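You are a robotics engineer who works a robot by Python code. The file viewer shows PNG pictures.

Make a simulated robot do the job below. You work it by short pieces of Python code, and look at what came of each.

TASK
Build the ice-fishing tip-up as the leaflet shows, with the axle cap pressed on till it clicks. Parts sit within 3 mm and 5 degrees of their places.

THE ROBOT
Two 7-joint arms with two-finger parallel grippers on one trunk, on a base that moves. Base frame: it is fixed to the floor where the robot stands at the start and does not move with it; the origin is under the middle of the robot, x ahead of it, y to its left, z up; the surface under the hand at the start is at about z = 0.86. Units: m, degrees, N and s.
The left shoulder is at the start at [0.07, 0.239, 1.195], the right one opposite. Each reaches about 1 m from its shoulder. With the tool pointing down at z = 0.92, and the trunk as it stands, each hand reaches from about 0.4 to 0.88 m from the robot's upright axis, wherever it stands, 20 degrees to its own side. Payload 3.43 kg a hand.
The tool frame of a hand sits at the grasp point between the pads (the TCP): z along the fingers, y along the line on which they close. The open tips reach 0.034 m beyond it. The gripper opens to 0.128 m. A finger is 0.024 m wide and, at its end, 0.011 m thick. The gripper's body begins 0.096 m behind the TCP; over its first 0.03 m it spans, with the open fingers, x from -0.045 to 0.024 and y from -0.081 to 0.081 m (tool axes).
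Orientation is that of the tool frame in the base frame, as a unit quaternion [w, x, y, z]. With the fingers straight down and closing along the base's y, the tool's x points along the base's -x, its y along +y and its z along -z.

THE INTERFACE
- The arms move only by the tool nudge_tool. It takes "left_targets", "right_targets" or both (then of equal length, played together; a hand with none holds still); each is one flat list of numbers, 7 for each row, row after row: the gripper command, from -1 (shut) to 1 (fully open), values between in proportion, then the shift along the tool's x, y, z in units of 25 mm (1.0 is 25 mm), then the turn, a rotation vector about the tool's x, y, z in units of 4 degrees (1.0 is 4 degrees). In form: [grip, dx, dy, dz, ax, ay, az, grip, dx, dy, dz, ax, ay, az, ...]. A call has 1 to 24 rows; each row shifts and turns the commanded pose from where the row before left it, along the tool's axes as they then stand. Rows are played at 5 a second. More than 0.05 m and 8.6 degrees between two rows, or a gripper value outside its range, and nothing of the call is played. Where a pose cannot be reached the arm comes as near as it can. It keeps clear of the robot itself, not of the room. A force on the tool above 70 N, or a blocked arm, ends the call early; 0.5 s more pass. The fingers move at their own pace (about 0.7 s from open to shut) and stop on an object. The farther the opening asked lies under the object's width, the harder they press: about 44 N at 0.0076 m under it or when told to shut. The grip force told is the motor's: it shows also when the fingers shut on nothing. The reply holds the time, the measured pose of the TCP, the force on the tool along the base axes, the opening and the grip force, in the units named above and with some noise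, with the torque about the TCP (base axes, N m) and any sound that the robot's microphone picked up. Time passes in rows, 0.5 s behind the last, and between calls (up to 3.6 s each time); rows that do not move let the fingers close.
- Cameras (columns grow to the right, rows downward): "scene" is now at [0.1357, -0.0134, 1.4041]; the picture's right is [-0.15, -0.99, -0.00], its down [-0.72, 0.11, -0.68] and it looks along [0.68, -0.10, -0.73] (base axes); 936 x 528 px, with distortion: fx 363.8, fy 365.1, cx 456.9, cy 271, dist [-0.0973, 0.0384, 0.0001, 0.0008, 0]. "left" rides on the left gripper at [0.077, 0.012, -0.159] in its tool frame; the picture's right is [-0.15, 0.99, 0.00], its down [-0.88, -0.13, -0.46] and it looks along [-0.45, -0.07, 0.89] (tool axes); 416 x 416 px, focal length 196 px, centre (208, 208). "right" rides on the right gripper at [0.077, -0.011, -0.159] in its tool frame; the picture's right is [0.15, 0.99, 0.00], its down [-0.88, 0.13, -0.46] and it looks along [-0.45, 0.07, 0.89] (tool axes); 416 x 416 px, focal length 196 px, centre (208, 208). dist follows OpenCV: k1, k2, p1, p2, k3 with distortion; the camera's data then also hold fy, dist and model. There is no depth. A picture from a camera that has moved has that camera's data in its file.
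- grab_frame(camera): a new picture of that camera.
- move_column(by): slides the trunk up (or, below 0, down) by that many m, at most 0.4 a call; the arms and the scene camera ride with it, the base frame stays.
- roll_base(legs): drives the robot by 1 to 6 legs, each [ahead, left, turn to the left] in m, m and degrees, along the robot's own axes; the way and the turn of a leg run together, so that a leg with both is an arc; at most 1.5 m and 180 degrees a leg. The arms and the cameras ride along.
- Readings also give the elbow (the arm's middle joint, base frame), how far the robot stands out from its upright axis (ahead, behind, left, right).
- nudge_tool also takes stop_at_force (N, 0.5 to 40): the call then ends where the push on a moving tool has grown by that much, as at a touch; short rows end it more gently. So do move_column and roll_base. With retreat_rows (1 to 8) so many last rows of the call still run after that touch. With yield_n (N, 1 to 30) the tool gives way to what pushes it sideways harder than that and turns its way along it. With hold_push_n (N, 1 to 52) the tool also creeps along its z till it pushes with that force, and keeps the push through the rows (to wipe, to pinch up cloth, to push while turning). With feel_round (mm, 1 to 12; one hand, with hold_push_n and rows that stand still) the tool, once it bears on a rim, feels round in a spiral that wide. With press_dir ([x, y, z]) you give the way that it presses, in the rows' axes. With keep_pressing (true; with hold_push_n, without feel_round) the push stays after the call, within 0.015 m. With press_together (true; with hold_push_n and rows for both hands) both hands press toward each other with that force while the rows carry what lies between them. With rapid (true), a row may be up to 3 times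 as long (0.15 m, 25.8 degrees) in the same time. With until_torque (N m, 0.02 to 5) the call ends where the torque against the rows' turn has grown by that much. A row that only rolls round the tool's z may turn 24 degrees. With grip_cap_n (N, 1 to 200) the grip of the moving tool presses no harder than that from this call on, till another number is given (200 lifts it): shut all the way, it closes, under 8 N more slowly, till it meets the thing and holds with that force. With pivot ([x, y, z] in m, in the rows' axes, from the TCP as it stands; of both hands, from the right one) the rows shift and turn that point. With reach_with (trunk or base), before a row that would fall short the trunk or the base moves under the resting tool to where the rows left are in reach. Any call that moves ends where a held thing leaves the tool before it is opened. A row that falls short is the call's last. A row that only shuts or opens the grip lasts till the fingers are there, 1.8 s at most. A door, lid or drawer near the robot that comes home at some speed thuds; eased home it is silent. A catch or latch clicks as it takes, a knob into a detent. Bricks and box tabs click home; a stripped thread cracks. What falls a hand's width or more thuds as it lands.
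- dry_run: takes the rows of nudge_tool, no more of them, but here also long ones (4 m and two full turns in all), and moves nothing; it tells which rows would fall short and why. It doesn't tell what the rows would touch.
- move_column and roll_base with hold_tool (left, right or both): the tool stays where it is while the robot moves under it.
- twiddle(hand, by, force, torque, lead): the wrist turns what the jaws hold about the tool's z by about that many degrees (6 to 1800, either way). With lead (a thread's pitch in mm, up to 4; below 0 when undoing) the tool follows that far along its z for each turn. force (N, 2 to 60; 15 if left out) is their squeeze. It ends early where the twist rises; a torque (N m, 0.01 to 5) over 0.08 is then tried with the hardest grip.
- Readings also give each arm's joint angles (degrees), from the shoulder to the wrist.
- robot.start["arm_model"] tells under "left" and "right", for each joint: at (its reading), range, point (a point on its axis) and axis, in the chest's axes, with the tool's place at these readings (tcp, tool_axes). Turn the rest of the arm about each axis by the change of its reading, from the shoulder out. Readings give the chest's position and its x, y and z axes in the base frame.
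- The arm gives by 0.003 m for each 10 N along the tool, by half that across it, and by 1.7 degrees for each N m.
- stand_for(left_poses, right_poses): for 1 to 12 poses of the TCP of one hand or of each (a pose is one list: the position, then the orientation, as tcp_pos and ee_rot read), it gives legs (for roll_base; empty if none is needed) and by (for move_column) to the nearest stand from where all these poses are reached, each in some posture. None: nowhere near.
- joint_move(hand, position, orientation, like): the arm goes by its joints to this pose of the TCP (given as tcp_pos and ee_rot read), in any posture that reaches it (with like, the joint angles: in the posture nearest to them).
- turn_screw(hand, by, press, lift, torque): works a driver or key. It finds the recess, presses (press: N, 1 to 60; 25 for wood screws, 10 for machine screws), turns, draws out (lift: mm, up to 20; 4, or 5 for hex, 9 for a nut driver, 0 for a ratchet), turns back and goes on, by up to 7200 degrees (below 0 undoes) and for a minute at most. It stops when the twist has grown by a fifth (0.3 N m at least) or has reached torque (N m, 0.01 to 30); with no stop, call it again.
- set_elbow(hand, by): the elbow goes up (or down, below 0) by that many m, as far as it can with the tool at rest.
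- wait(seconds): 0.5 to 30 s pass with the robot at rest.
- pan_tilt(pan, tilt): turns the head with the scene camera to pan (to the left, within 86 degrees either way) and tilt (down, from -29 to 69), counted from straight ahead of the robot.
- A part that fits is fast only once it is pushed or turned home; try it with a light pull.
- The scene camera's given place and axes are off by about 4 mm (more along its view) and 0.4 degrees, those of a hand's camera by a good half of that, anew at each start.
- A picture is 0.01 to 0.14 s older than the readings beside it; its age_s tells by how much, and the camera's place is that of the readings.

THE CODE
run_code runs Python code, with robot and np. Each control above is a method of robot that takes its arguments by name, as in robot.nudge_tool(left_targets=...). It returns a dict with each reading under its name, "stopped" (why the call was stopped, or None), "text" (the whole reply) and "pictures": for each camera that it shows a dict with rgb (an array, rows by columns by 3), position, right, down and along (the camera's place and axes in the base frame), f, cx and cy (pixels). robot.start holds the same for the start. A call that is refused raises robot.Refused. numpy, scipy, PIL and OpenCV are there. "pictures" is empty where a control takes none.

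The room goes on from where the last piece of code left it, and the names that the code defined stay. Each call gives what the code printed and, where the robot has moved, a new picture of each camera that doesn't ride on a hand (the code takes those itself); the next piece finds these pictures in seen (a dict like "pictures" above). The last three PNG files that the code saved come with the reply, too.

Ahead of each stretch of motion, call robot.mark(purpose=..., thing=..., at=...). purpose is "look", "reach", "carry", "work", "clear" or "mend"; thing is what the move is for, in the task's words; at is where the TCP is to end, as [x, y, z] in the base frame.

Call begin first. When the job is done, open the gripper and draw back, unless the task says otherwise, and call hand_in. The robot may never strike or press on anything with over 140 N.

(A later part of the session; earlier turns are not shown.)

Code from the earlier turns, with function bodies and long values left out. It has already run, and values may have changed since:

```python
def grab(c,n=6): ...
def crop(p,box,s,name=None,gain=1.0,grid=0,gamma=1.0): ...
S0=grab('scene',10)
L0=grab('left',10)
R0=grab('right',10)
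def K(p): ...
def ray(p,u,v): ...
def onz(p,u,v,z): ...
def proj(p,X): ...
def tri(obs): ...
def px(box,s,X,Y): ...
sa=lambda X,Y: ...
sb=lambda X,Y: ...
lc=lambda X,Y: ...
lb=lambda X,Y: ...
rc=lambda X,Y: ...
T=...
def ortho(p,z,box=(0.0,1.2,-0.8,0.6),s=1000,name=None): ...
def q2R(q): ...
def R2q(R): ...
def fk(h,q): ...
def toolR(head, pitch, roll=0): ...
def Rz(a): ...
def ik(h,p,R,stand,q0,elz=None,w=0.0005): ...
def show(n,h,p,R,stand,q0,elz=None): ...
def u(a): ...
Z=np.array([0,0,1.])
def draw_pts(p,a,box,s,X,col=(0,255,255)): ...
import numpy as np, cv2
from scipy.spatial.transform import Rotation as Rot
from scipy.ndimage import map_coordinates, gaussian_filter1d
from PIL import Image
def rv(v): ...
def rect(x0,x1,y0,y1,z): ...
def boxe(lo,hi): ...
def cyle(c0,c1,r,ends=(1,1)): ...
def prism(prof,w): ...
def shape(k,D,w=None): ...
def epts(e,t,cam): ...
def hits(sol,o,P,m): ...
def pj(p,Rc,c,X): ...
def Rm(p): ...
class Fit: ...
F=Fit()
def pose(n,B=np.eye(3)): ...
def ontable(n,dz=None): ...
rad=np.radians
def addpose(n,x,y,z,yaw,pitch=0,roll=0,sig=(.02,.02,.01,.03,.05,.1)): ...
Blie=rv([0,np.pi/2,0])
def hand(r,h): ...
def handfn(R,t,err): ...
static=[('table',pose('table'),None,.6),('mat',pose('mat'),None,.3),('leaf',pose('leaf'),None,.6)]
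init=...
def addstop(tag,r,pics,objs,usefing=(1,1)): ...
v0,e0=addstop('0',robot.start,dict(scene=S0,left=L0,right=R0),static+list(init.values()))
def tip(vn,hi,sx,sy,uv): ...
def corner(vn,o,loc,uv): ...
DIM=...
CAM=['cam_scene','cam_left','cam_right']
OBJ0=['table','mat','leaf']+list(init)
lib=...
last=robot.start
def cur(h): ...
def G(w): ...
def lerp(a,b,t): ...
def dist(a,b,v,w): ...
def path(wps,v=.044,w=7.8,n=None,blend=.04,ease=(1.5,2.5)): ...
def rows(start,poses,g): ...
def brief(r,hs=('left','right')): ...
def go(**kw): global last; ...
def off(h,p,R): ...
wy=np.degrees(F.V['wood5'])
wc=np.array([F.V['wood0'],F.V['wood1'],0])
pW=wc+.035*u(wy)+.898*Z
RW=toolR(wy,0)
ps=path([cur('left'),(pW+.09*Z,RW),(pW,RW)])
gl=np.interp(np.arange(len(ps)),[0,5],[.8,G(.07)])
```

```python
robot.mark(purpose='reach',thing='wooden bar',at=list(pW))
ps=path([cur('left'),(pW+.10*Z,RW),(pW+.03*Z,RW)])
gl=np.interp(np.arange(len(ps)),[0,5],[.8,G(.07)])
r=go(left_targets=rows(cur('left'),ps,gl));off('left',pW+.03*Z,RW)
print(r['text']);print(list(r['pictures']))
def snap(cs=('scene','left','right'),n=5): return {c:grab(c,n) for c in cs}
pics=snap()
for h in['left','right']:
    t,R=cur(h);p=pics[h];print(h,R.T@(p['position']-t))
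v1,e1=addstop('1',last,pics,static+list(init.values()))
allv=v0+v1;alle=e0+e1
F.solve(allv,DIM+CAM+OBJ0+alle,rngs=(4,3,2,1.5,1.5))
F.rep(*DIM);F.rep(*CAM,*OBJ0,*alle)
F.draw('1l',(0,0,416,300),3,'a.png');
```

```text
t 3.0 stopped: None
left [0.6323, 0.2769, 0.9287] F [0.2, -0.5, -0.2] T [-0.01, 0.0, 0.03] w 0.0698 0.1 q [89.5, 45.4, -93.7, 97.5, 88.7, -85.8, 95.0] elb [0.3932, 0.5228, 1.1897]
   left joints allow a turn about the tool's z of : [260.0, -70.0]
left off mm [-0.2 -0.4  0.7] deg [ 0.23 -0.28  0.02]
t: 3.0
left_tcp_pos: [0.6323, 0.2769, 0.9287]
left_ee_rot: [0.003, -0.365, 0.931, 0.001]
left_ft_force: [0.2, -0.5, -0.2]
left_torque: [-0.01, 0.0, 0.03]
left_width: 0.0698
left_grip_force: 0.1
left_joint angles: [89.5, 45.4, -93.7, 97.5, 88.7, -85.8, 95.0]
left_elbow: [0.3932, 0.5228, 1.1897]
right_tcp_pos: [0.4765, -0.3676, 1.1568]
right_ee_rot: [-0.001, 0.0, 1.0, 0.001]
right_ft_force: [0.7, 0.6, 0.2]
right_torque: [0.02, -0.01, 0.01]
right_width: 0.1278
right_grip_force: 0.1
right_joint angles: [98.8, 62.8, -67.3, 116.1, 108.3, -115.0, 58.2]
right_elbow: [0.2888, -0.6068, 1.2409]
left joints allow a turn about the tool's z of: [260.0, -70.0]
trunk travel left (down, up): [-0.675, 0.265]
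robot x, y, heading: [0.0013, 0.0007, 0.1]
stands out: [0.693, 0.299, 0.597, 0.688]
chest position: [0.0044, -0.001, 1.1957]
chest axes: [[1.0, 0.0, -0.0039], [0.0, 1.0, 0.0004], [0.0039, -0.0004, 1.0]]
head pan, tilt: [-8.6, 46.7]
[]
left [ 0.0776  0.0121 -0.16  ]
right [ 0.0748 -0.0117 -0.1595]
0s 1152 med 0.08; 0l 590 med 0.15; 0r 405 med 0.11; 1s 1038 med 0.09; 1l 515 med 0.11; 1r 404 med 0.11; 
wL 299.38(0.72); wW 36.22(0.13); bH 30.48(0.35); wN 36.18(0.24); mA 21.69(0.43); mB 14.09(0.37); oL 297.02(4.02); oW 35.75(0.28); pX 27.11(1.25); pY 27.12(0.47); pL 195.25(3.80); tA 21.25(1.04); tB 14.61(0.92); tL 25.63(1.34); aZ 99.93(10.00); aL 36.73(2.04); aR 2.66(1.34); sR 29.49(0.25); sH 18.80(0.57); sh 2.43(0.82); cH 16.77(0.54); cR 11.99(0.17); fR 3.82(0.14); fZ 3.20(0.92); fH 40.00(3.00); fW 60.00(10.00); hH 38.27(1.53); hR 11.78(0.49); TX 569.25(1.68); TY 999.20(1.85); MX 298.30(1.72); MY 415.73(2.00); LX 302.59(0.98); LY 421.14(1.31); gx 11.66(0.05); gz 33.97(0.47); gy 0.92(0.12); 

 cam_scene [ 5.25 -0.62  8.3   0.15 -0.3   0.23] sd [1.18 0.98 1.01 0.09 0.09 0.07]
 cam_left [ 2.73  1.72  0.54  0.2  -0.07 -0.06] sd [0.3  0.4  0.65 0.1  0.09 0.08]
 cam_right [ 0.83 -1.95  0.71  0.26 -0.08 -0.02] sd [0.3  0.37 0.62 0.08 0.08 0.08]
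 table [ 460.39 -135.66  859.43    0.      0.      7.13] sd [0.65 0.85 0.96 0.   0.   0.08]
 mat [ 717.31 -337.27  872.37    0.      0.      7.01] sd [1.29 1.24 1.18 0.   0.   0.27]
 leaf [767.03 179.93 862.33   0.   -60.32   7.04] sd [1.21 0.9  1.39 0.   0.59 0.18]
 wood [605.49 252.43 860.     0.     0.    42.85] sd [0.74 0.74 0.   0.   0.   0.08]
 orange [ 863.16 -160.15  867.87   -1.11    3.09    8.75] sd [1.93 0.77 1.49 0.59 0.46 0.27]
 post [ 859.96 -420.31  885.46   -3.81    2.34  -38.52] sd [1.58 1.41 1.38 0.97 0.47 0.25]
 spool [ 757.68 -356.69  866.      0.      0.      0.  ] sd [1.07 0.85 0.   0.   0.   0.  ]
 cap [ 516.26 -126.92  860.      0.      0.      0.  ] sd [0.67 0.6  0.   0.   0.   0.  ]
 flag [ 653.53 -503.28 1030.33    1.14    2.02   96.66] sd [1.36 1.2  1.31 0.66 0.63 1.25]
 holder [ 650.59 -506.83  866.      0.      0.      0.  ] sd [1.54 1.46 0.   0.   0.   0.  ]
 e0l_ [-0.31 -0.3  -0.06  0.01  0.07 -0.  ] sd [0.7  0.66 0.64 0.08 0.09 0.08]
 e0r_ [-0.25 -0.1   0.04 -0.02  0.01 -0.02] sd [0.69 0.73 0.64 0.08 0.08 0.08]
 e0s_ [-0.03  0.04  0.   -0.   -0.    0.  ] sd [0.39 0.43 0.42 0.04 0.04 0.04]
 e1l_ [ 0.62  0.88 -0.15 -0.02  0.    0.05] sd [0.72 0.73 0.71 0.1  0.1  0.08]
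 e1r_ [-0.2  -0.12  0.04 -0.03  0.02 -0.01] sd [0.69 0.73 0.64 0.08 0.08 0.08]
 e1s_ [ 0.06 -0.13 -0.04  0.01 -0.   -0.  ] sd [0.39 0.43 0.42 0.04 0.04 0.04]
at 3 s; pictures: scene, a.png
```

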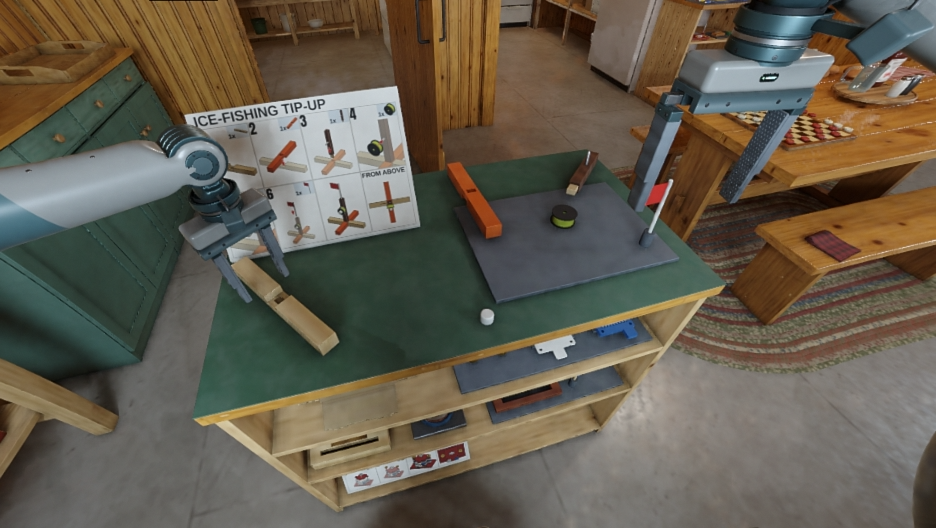

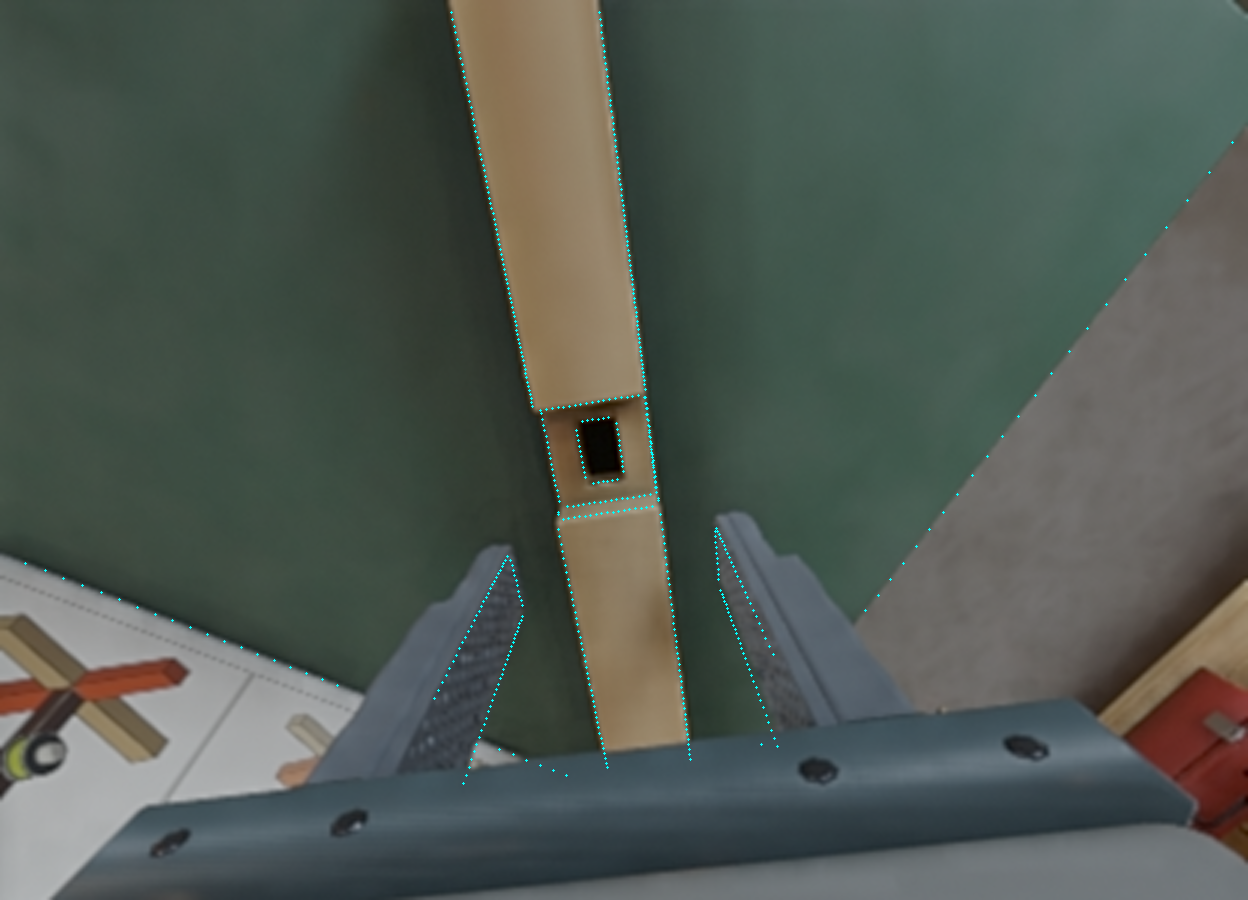

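```python
lib=lib.replace("(.018,.085,-.096)","(.0225,.085,-.096)");exec(lib);F.__class__=Fit
def mount(h):
    s=1 if h=='left' else -1;a=rad(8.46)*s;b=rad(27.15)
    Rm_=rv([0,0,a])@np.array([[0,1,0],[-np.cos(b),0,-np.sin(b)],[-np.sin(b),0,np.cos(b)]]).T
    return Rm_,rv([0,0,a])@np.array([.078,0,-.159])
def handc(p,h):
    M,m=mount(h);R=Rm(p)@M.T;return R,p['position']-R@m
STOPS={}
def addstop(tag,r,pics,objs,usefing=(1,1),use=None):
    hs=[];STOPS[tag]=dict(r=r,pics=pics)
    for h,uf in zip(['left','right'],usefing):
        R,t=handc(pics[h],h);F.add('e%s%s_'%(tag,h[0]),np.zeros(6),[.001]*3+[.002]*3)
        hs.append(('hand',handfn(R,t,'e%s%s_'%(tag,h[0])),r[h+'_width'],uf));STOPS[tag][h]=hs[-1][1]
    F.add('e%ss_'%tag,np.zeros(6),[.0005]*3+[.001]*3)
    objs=objs(STOPS[tag]) if callable(objs) else objs
    cs=[c for c in pics if use is None or c[0] in use]
    for c in cs:
        p=pics[c];F.addview(tag+c[0],p,c,objs+hs,err='e%s%s_'%(tag,c[0]),piv=p['position'] if c=='scene' else handc(p,c)[1])
    return [tag+c[0] for c in cs],['e%s%s_'%(tag,c) for c in 'lrs']
def cmp(tag):
    s=STOPS[tag]
    for h in['left','right']:
        R0_,t0=hand(s['r'],h);R1,t1=handc(s['pics'][h],h);R2,t2=s[h](F.V)
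        print(tag,h,'cam-read',np.round((t1-t0)*1e3,1),np.round(np.degrees(Rot.from_matrix(R1@R0_.T).as_rotvec()),2),'fit-read',np.round((t2-t0)*1e3,1),np.round(np.degrees(Rot.from_matrix(R2@R0_.T).as_rotvec()),2))
v0,e0=addstop('0',robot.start,dict(scene=S0,left=L0,right=R0),static+list(init.values()))
v1,e1=addstop('1',last,pics,static+list(init.values()))
F.add('mat2',.866,.001);F.V['sH']=.028;F.V['spool0']=.754;F.V['spool1']=-.355;F.V['aZ']=.1
F.solve(allv,DIM+CAM+OBJ0+alle,rngs=(3,2,1.5,1.5))
F.rep(*DIM);F.rep(*CAM,*OBJ0,*alle);cmp('0');cmp('1')
wy=np.degrees(F.V['wood5']);wc=np.array([F.V['wood0'],F.V['wood1'],0])
def bias(tag,h):
    R0_,t0=hand(STOPS[tag]['r'],h);R2,t2=STOPS[tag][h](F.V);return t2-t0
pW=wc+.035*u(wy)+.898*Z-bias('1','left');RW=toolR(wy,0);print(pW)
robot.mark(purpose='reach',thing='wooden bar',at=list(pW))
ps=path([cur('left'),(pW,RW)],v=.02)
r=go(left_targets=rows(cur('left'),ps+[ps[-1]],[G(.06)]*len(ps)+[-1]));off('left',pW,RW)
```

```text
0s 1164 med 0.09; 0l 582 med 0.15; 0r 378 med 0.10; 1s 1048 med 0.08; 1l 507 med 0.11; 1r 379 med 0.10; 
wL 299.36(0.72); wW 36.27(0.13); bH 30.99(0.35); wN 37.68(0.27); mA 21.89(0.49); mB 14.26(0.37); oL 294.99(4.37); oW 35.62(0.28); pX 26.93(1.24); pY 27.23(0.49); pL 193.61(4.46); tA 21.09(1.07); tB 14.72(0.93); tL 25.53(1.30); aZ 100.00(10.00); aL 38.00(3.00); aR 3.00(3.00); sR 29.30(0.23); sH 24.93(0.52); sh 3.15(0.80); cH 16.81(0.54); cR 12.02(0.16); fR 3.82(0.13); fZ 3.22(1.43); fH 40.00(3.00); fW 60.00(10.00); hH 37.41(1.52); hR 11.59(0.48); TX 569.06(1.67); TY 1001.15(1.78); MX 300.43(1.64); MY 419.02(1.86); LX 303.28(1.02); LY 422.03(1.34); gx 11.63(0.05); gz 34.16(0.45); gy 0.72(0.11); 

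 cam_scene [ 4.73 -2.95  9.29  0.05 -0.32  0.23] sd [1.17 0.99 1.   0.08 0.09 0.07]
 cam_left [ 2.08  3.03  1.32  0.12  0.1  -0.05] sd [0.26 0.39 0.62 0.1  0.08 0.07]
 cam_right [ 0.2   0.1   2.23  0.27 -0.06 -0.01] sd [0.3  0.36 0.59 0.08 0.08 0.08]
 table [ 462.74 -135.06  858.06    0.      0.      7.12] sd [0.65 0.86 0.81 0.   0.   0.08]
 mat [ 723.5  -339.73  867.1     0.      0.      6.94] sd [1.18 1.15 0.76 0.   0.   0.26]
 leaf [769.52 180.85 861.08   0.   -60.16   6.98] sd [1.23 0.9  1.3  0.   0.63 0.19]
 wood [607.87 253.4  860.     0.     0.    42.89] sd [0.74 0.72 0.   0.   0.   0.08]
 orange [ 864.78 -159.78  866.86   -1.41    2.97    8.87] sd [2.13 0.78 1.5  0.57 0.51 0.29]
 post [ 863.58 -420.72  883.41   -3.67    2.08  -38.71] sd [1.53 1.39 1.2  1.02 0.61 0.29]
 spool [ 757.82 -356.01  866.      0.      0.      0.  ] sd [0.97 0.79 0.   0.   0.   0.  ]
 cap [ 518.8  -126.66  860.      0.      0.      0.  ] sd [0.66 0.6  0.   0.   0.   0.  ]
 flag [ 656.03 -503.39 1029.87    1.34    1.94   97.29] sd [1.46 1.27 1.3  0.68 0.67 4.27]
 holder [ 655.42 -509.09  866.      0.      0.      0.  ] sd [1.49 1.39 0.   0.   0.   0.  ]
 e0l_ [-0.65 -0.06 -0.08  0.    0.05  0.01] sd [0.7  0.66 0.63 0.07 0.09 0.08]
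 e0r_ [-0.31  0.04 -0.18 -0.03  0.04 -0.01] sd [0.68 0.72 0.63 0.08 0.08 0.08]
 e0s_ [ 0.04  0.03 -0.02  0.    0.   -0.  ] sd [0.39 0.43 0.42 0.04 0.04 0.04]
 e1l_ [ 0.87  0.3  -0.4   0.03 -0.01  0.03] sd [0.71 0.71 0.69 0.1  0.1  0.08]
 e1r_ [-0.25  0.05 -0.29 -0.03  0.05 -0.  ] sd [0.68 0.72 0.63 0.08 0.08 0.08]
 e1s_ [ 0.03 -0.12 -0.    0.01 -0.    0.  ] sd [0.39 0.43 0.42 0.04 0.04 0.04]
0 left cam-read [ 1.6 -0.3  0.6] [ 0.03 -0.05 -0.02] fit-read [ 0.9 -0.3  0.5] [ 0.03  0.   -0.  ]
0 right cam-read [ 2.3 -0.2  0.4] [ 0.07 -0.04 -0.01] fit-read [ 2.  -0.2  0.2] [ 0.04 -0.   -0.02]
1 left cam-read [-1.  -0.1  0.8] [-0.1   0.09  0.04] fit-read [-0.2  0.2  0.4] [-0.07  0.09  0.08]
1 right cam-read [ 2.3 -0.3  0.4] [-0.02  0.02 -0.01] fit-read [ 2.  -0.2  0.1] [-0.05  0.07 -0.01]
[0.6337 0.277  0.8976]
t 4.9 stopped: None
left [0.6339, 0.2782, 0.8977] F [-0.1, -0.8, -0.3] T [0.14, -0.2, 0.07] w 0.0356 44.4 q [86.6, 45.0, -94.2, 96.0, 87.0, -83.6, 94.1] elb [0.3956, 0.5184, 1.1746]
   left joints allow a turn about the tool's z of : [260.0, -80.0]
left off mm [0.2 1.2 0.1] deg [-0.13  0.32  0.03]
at 5 s; pictures: scene
```

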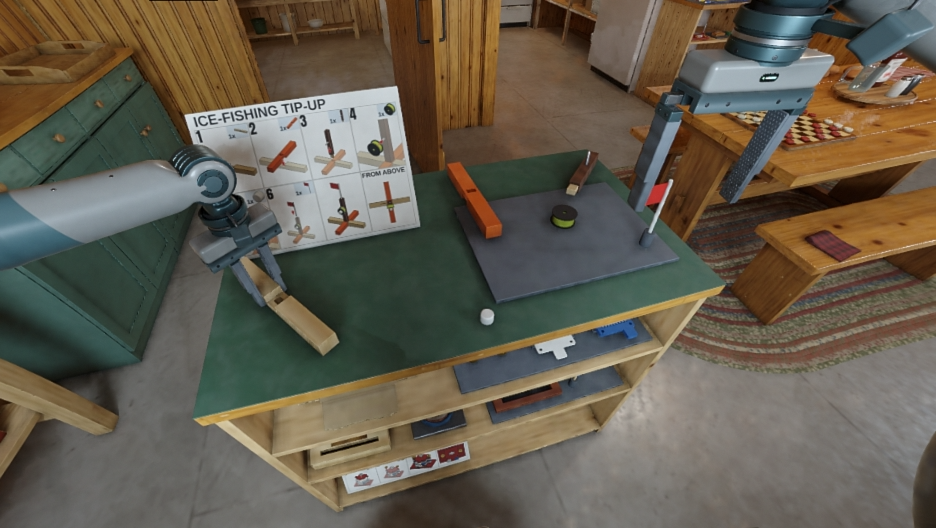

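```python
CMD={'left':(pW+np.array([.0002,.0004,-.0007]),Rot.from_rotvec(rad([-.23,.28,0])).as_matrix()@RW),'right':cur('right')}
def move(h,ps,g,**kw):
    r=go(**{h+'_targets':rows(CMD[h],ps,g)},**kw)
    CMD[h]=ps[-1] if r['stopped'] is None else cur(h)
    off(h,*ps[-1]);return r
HH=70.;Cb=np.array([.605,.10,0])
pD=Cb+.035*u(HH-90)+(pW[2]-.0005)*Z;RD=toolR(HH-90,0)
robot.mark(purpose='carry',thing='wooden bar',at=list(pD))
p0,Rw0=CMD['left']
ps=path([CMD['left'],(p0+.045*Z-.008*u(7),Rw0),(pD+.045*Z,RD),(pD,RD)],v=.035,w=7,ease=(2,3.5));print(len(ps))
r=move('left',ps+[ps[-1]]*1,-1)
```

```text
14
t 8.1 stopped: None
left [0.6368, 0.0873, 0.8993] F [0.2, 0.4, -1.7] T [-0.05, -0.04, -0.01] w 0.0356 44.2 q [87.3, 24.2, -94.7, 91.6, 87.0, -84.2, 47.8] elb [0.4719, 0.385, 1.1716]
   left joints allow a turn about the tool's z of : [210.0, -120.0]
left off mm [-1.1 -0.7  2.2] deg [ 0.21 -0.15  0.3 ]
at 8 s; pictures: scene
```

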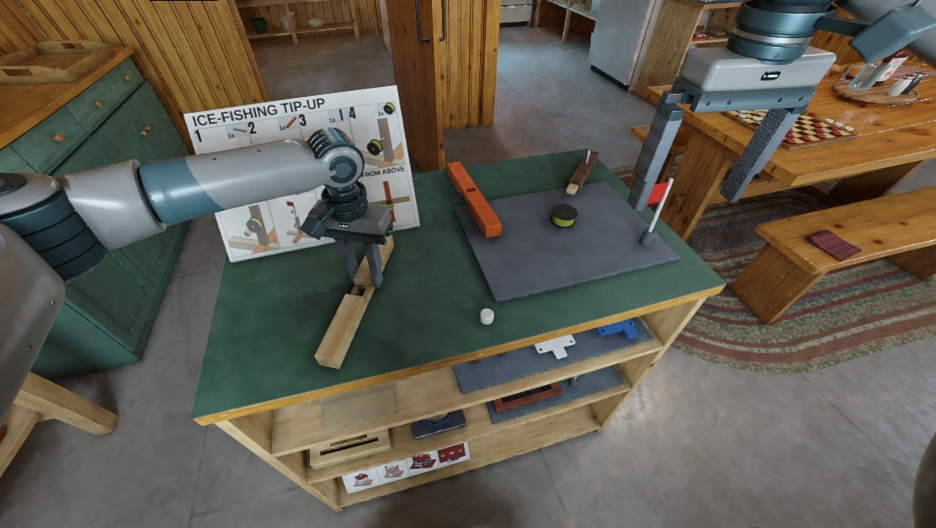

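```python
p=grab('left',1);R,t=handc(p,'left');print('cam',t,'read',cur('left')[0],'cmd',CMD['left'][0])
p0,R0c=CMD['left']
r=move('left',[(p0-.0022*Z,R0c)]*2,-1)
p=grab('left',1);R,t=handc(p,'left');print('cam',t,'read',cur('left')[0],'cmd',CMD['left'][0])
Wp=np.array([.63,.27,1.04])
robot.mark(purpose='clear',thing='wooden bar',at=list(Wp))
p0,R0c=CMD['left']
ps=[CMD['left']]*2+path([CMD['left'],(p0+.07*Z,R0c),(Wp,RD)],ease=(2,2.5))
r=move('left',ps,G(.07))
p=grab('left',1);R,t=handc(p,'left');print('cam',t,'read',cur('left')[0],'cmd',CMD['left'][0])
pics=snap()
addpose('woodB',.605,.10,.86,-20,sig=(.02,.02,0,0,0,.05))
wB=('wood',ontable('woodB'),None,1)
rest=lambda *ex:[v for k,v in init.items() if k not in ex]
v2,e2=addstop('2',last,pics,static+rest('wood')+[wB])
allv+=v2;alle+=e2;OBJ=OBJ0+['woodB']
F.solve(allv,DIM+CAM+OBJ+alle,rngs=(4,3,2,1.5,1.5),remeasure=v2)
F.rep(*CAM,'table','woodB',*e2);cmp('2')
F.draw('2l',(0,0,416,300),3,'a.png');
```

```text
cam [0.6382 0.0886 0.8994] read [0.6368 0.0873 0.8993] cmd [0.6379 0.088  0.8971]
t 8.6 stopped: None
left [0.6348, 0.0883, 0.8977] F [-0.3, 0.1, 1.5] T [-0.07, -0.03, 0.01] w 0.0354 44.2 q [87.1, 24.2, -94.7, 91.4, 87.1, -84.3, 47.7] elb [0.4726, 0.3863, 1.1705]
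   left joints allow a turn about the tool's z of : [210.0, -120.0]
left off mm [-3.1  0.3  2.8] deg [0.04 0.23 0.3 ]
cam [0.6381 0.0871 0.8992] read [0.6348 0.0883 0.8977] cmd [0.6379 0.088  0.8949]
t 11.5 stopped: None
left [0.6276, 0.2708, 1.0425] F [-0.4, 0.5, -1.2] T [-0.01, -0.01, -0.02] w 0.0706 0.1 q [98.7, 44.7, -89.4, 96.9, 96.6, -95.6, 32.3] elb [0.3964, 0.5128, 1.2418]
   left joints allow a turn about the tool's z of : [200.0, -140.0]
left off mm [-2.4  0.8  2.5] deg [ 0.07 -0.25 -0.28]
cam [0.6305 0.2708 1.0421] read [0.6276 0.2708 1.0425] cmd [0.63 0.27 1.04]
0s 1164 med 0.08; 0l 582 med 0.16; 0r 378 med 0.10; 1s 1048 med 0.08; 1l 507 med 0.12; 1r 379 med 0.09; 2s 1138 med 0.10; 2l 464 med 0.10; 2r 512 med 0.10; 

 cam_scene [ 4.53 -2.65  9.73  0.09 -0.29  0.23] sd [0.99 0.82 0.84 0.07 0.08 0.06]
 cam_left [ 2.25  3.06  1.39  0.13  0.05 -0.06] sd [0.22 0.35 0.57 0.08 0.07 0.06]
 cam_right [ 0.16  0.06  2.38  0.27 -0.05 -0.01] sd [0.25 0.32 0.54 0.06 0.07 0.06]
 table [ 462.71 -135.29  858.72    0.      0.      7.11] sd [0.53 0.69 0.69 0.   0.   0.06]
 woodB [602.31 100.86 860.     0.     0.   -19.65] sd [0.58 0.51 0.   0.   0.   0.1 ]
 e2l_ [-0.56  0.05  0.07 -0.03  0.08  0.05] sd [0.63 0.61 0.55 0.08 0.09 0.08]
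 e2r_ [-0.25  0.05 -0.04 -0.    0.04  0.02] sd [0.6  0.66 0.56 0.07 0.08 0.07]
 e2s_ [-0.04 -0.07  0.01  0.   -0.    0.01] sd [0.36 0.42 0.4  0.04 0.04 0.04]
2 left cam-read [ 2.9  0.  -0.4] [-0.04 -0.04 -0.05] fit-read [ 2.3  0.1 -0.3] [-0.07  0.03 -0.01]
2 right cam-read [ 0.8  0.1 -0.1] [-0.02  0.03 -0.02] fit-read [ 0.5  0.2 -0.1] [-0.02  0.07  0.  ]
at 11 s; pictures: scene, a.png
```

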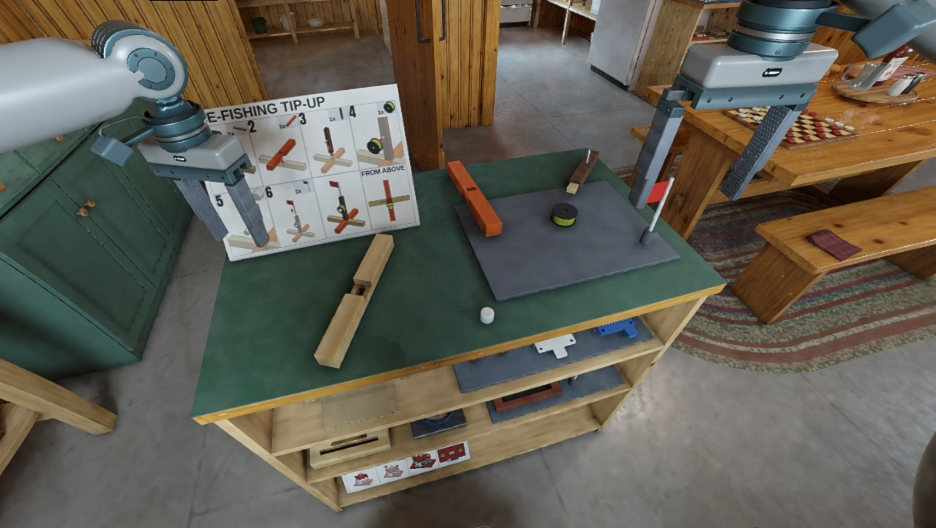

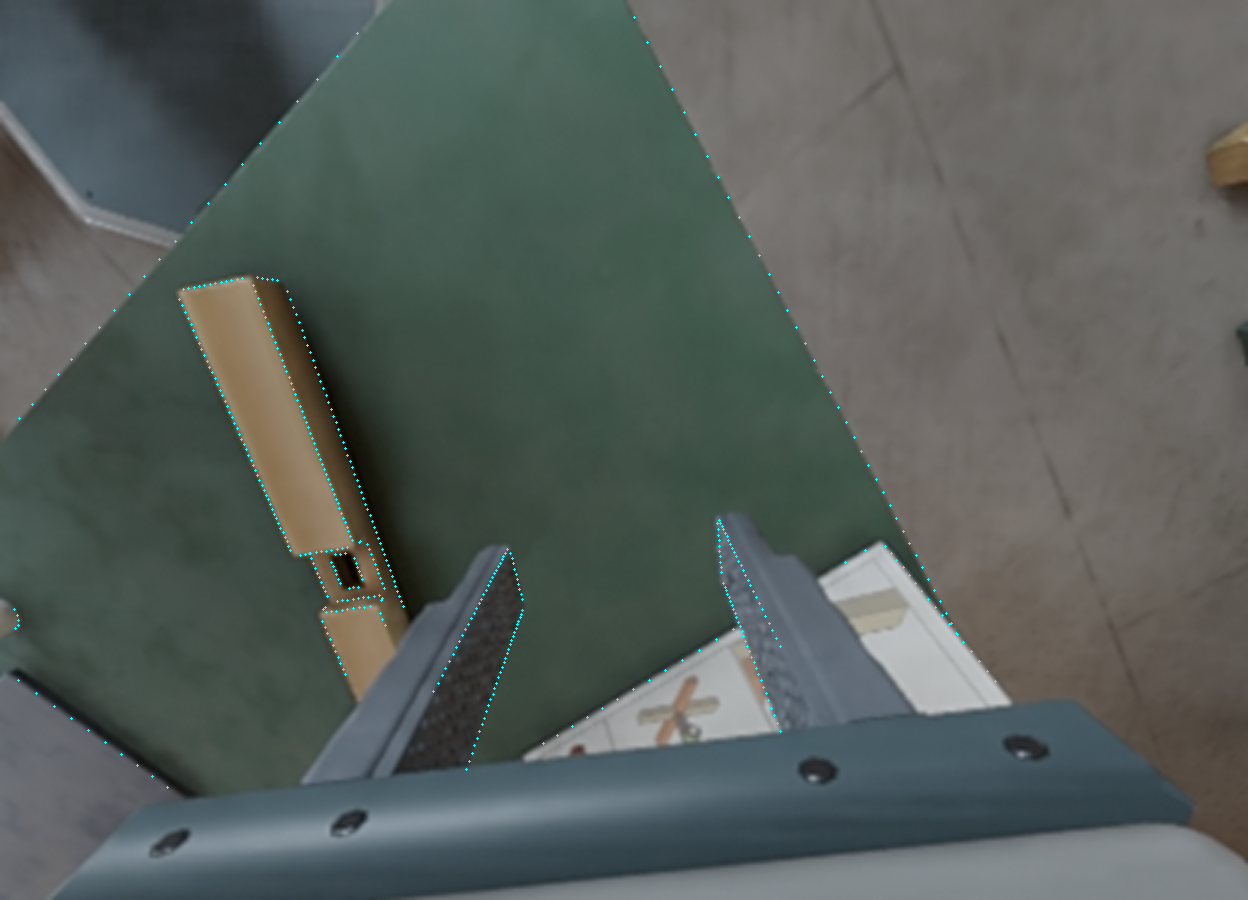

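```python
def act(h):
    R,t=handc(robot.grab_frame(camera=h)['pictures'][h],h);return t,R
def move(h,ps,g,start=None,**kw):
    r=go(**{h+'_targets':rows(start or act(h),ps,g)},**kw)
    P,Q=act(h);p,R=ps[-1];print(h,'at',P,'off mm',np.round((P-p)*1e3,1),'deg',np.round(np.degrees(Rot.from_matrix(Q@R.T).as_rotvec()),2));return r
def leg(r,x,y,hd):
    x0,y0,h0=r['robot x, y, heading'];th=hd-h0;d=Rz(-h0-th/2)@np.array([x-x0,y-y0,0])/np.sinc(rad(th/2)/np.pi);return [float(d[0]),float(d[1]),float(th)]
lg=leg(last,.09,-.18,22);print(lg)
robot.mark(purpose='reach',thing='orange bar',at=[.826,-.166,.90])
last=robot.roll_base(legs=[lg]);brief(last);print(last['robot x, y, heading'],last['head pan, tilt'])
pics=snap()
v3,e3=addstop('3',last,pics,static+rest('wood')+[wB])
F.draw('3s',None,1.5,'a.png');F.draw('3r',(0,0,416,300),3,'b.png');
```

```text
[0.052742038767466734, -0.19553876081175967, 21.9]
t 13.2 stopped: None
left [0.5649, 0.3136, 1.0415] F [-1.3, 0.2, -0.9] T [-0.05, -0.03, -0.03] w 0.0706 0.0 q [98.7, 44.7, -89.4, 97.0, 96.5, -95.6, 32.5] elb [0.2552, 0.451, 1.2425]
right [0.6662, -0.3353, 1.1586] F [0.8, -0.2, 0.4] T [-0.01, -0.02, 0.06] w 0.1278 0.0 q [99.5, 62.6, -67.5, 115.9, 108.8, -115.3, 58.3] elb [0.5875, -0.6299, 1.2419]
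[0.0894, -0.1731, 21.8] [-8.6, 46.7]
at 13 s; pictures: scene, a.png, b.png
```

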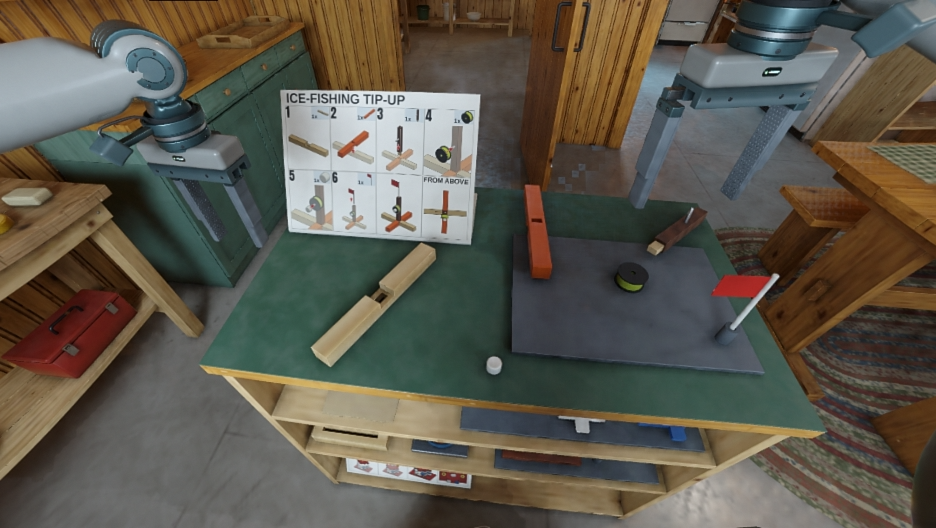

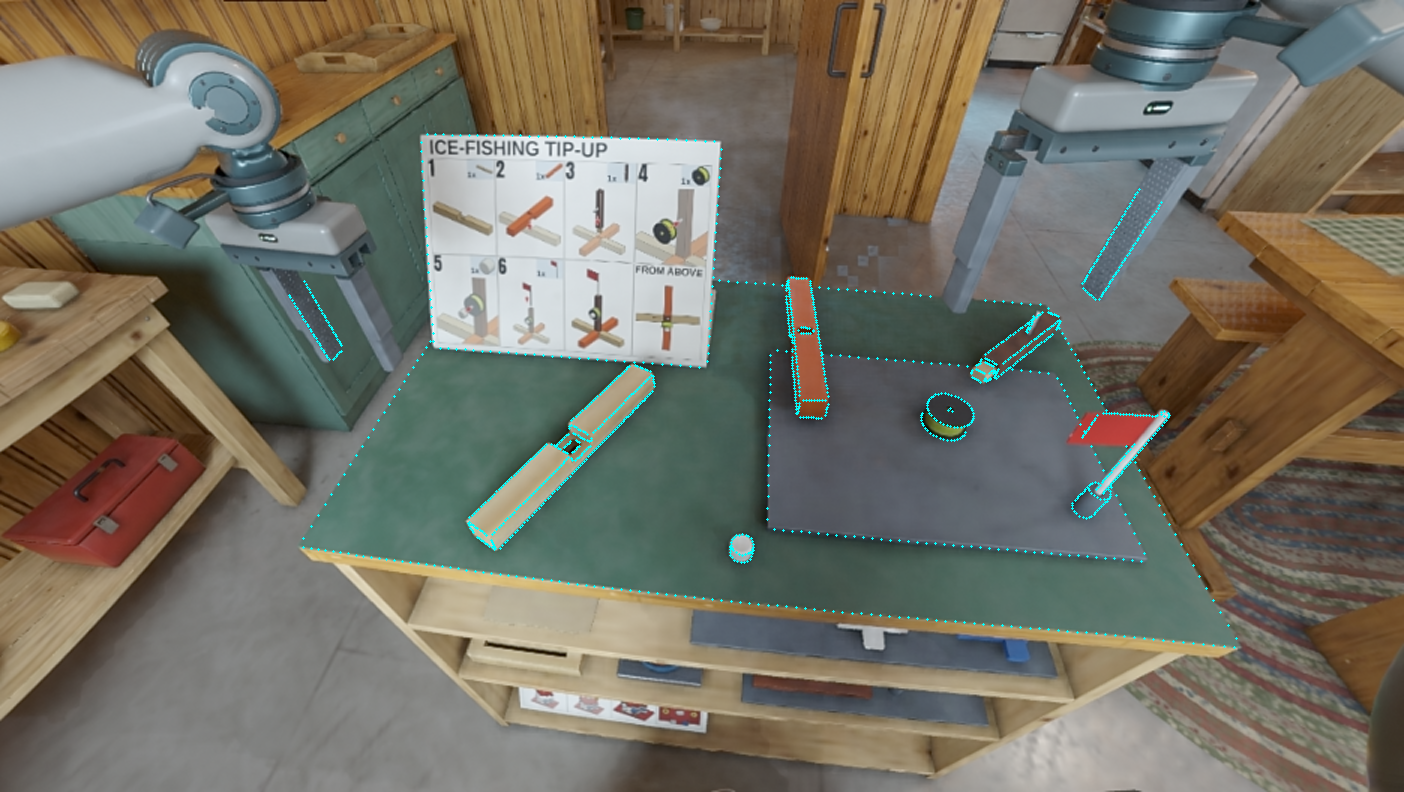

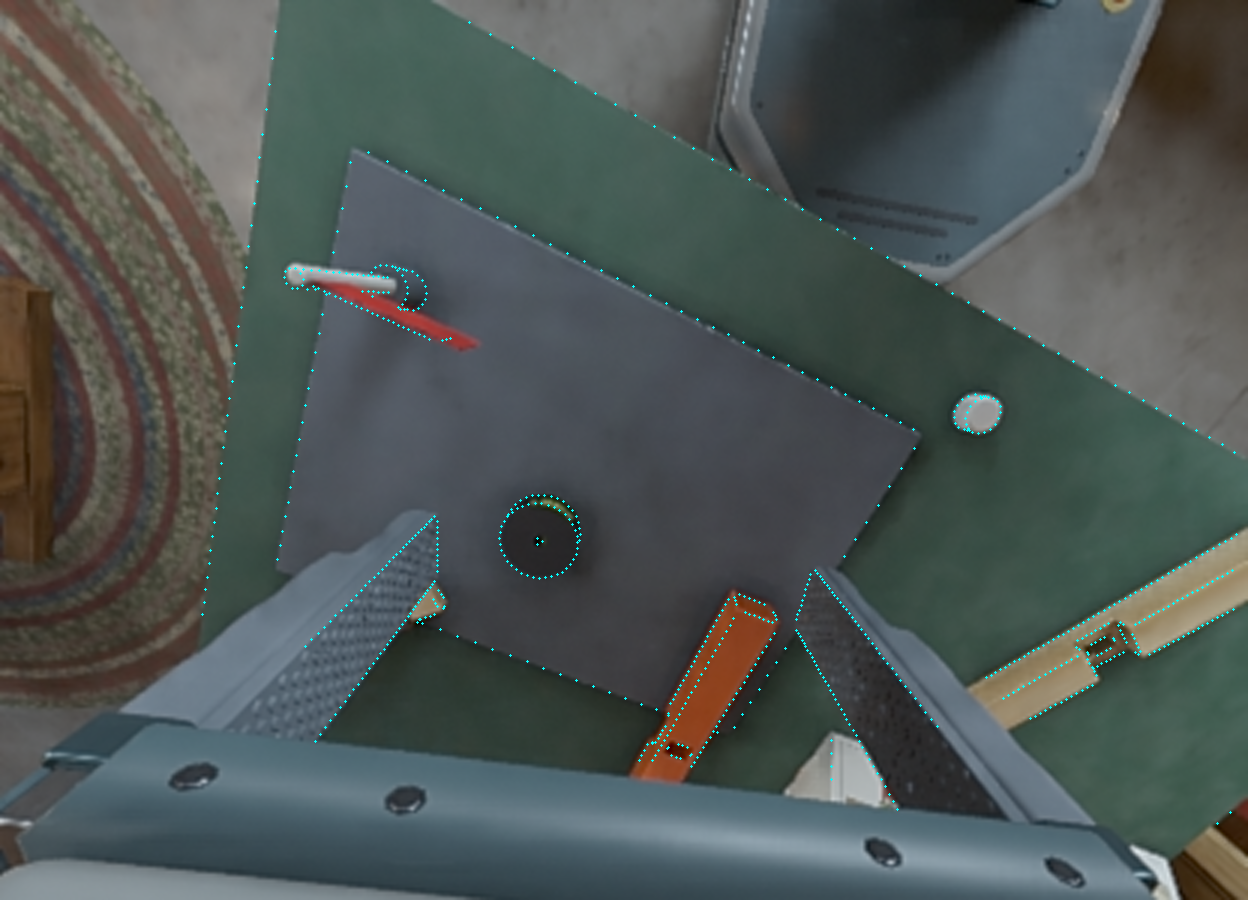

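```python
allv+=v3;alle+=e3
F.add('fW',.07,.01);F.add('fH',.036,.005)
F.solve(allv,DIM+CAM+OBJ+alle,rngs=(3,2,1.5,1.5))
F.rep(*DIM);F.rep(*CAM,*OBJ,*e3);cmp('3')
F.draw('3s',(510,170,800,380),5,'a.png')
crop(pics['scene'],(270,80,490,255),6,'b.png')
Ro,to=pose('orange')(F.V);Ro=Rz(np.degrees(F.V['orange5']))@rv([0,F.V['orange4'],0])
pO=to+Ro@np.array([-.039,0,.039]);RO=Ro@toolR(0,0);print(pO)
ps=path([act('right'),(pO+.10*Z,RO),(pO+.03*Z,RO)]);print(len(ps))
print(robot.dry_run(right_targets=rows(act('right'),ps,0))['text'])
print(robot.stand_for(right_poses=[[0.955,-0.497,0.897]+R2q(toolR(-39,0,180))])['text'])
```

```text
0s 1170 med 0.08; 0l 585 med 0.15; 0r 384 med 0.10; 1s 1063 med 0.08; 1l 509 med 0.12; 1r 383 med 0.10; 2s 1145 med 0.09; 2l 465 med 0.09; 2r 513 med 0.10; 3s 1324 med 0.10; 3l 477 med 0.12; 3r 727 med 0.12; 
wL 299.57(0.44); wW 36.04(0.09); bH 29.91(0.16); wN 36.20(0.18); mA 21.75(0.35); mB 14.13(0.28); oL 299.51(1.49); oW 35.83(0.17); pX 27.13(0.89); pY 26.99(0.34); pL 194.99(3.20); tA 20.73(0.79); tB 13.68(0.64); tL 27.01(0.85); aZ 101.46(1.86); aL 37.85(1.74); aR 1.07(0.43); sR 29.76(0.18); sH 20.44(0.49); sh 2.24(0.72); cH 16.35(0.39); cR 12.03(0.11); fR 3.76(0.08); fZ 2.41(0.60); fH 36.00(5.00); fW 71.41(0.52); hH 36.71(1.07); hR 11.68(0.32); TX 568.61(1.09); TY 999.25(1.14); MX 299.45(1.07); MY 418.73(1.00); LX 302.79(0.61); LY 421.04(0.73); gx 11.66(0.03); gz 34.32(0.44); gy 0.66(0.08); 

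 cam_scene [ 4.55 -2.23  9.87  0.1  -0.27  0.23] sd [0.79 0.68 0.73 0.06 0.06 0.05]
 cam_left [ 2.4   3.    1.47  0.13  0.   -0.06] sd [0.19 0.32 0.54 0.07 0.06 0.06]
 cam_right [ 0.08  0.12  2.39  0.28 -0.03 -0.01] sd [0.21 0.29 0.5  0.06 0.06 0.06]
 table [ 462.38 -135.45  858.98    0.      0.      7.1 ] sd [0.44 0.54 0.63 0.   0.   0.06]
 mat [ 723.34 -339.67  867.77    0.      0.      7.03] sd [0.83 0.69 0.67 0.   0.   0.15]
 leaf [769.07 179.94 861.43   0.   -60.27   7.06] sd [0.86 0.57 0.99 0.   0.37 0.13]
 wood [607.66 252.61 860.     0.     0.    42.85] sd [0.51 0.49 0.   0.   0.   0.07]
 orange [ 865.92 -160.09  867.1    -0.66    3.27    8.63] sd [0.83 0.49 0.75 0.38 0.18 0.1 ]
 post [ 863.12 -421.18  884.25   -4.12    2.27  -38.71] sd [1.07 0.84 0.87 0.72 0.46 0.2 ]
 spool [ 762.08 -358.09  866.      0.      0.      0.  ] sd [0.75 0.59 0.   0.   0.   0.  ]
 cap [ 518.48 -126.66  860.      0.      0.      0.  ] sd [0.46 0.43 0.   0.   0.   0.  ]
 flag [ 654.67 -502.42 1030.44    0.9     2.39   97.03] sd [0.74 0.73 0.86 0.36 0.38 0.43]
 holder [ 655.09 -509.07  866.      0.      0.      0.  ] sd [0.99 0.93 0.   0.   0.   0.  ]
 woodB [602.11 100.59 860.     0.     0.   -19.59] sd [0.47 0.42 0.   0.   0.   0.07]
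 e3l_ [-0.32  0.11  0.37 -0.06 -0.04 -0.02] sd [0.53 0.57 0.57 0.09 0.08 0.07]
 e3r_ [0.46 0.29 0.36 0.   0.04 0.05] sd [0.55 0.51 0.48 0.06 0.07 0.07]
 e3s_ [ 0.03 -0.44 -0.06  0.    0.01 -0.02] sd [0.34 0.39 0.36 0.04 0.04 0.03]
3 left cam-read [ 0.9 -0.6  0.5] [0.02 0.2  0.19] fit-read [ 0.6 -0.5  0.9] [-0.04  0.16  0.17]
3 right cam-read [-0.2  0.3  0.1] [-0.12 -0.01 -0.14] fit-read [0.3 0.6 0.5] [-0.12  0.03 -0.09]
[ 0.8296 -0.1656  0.9083]
10
every row is in reach
legs: [[0.0, -0.15, 0.0], [0.0, 0.0, 15.0]]
by: 0.0
at 13 s; pictures: scene, a.png, b.png
```

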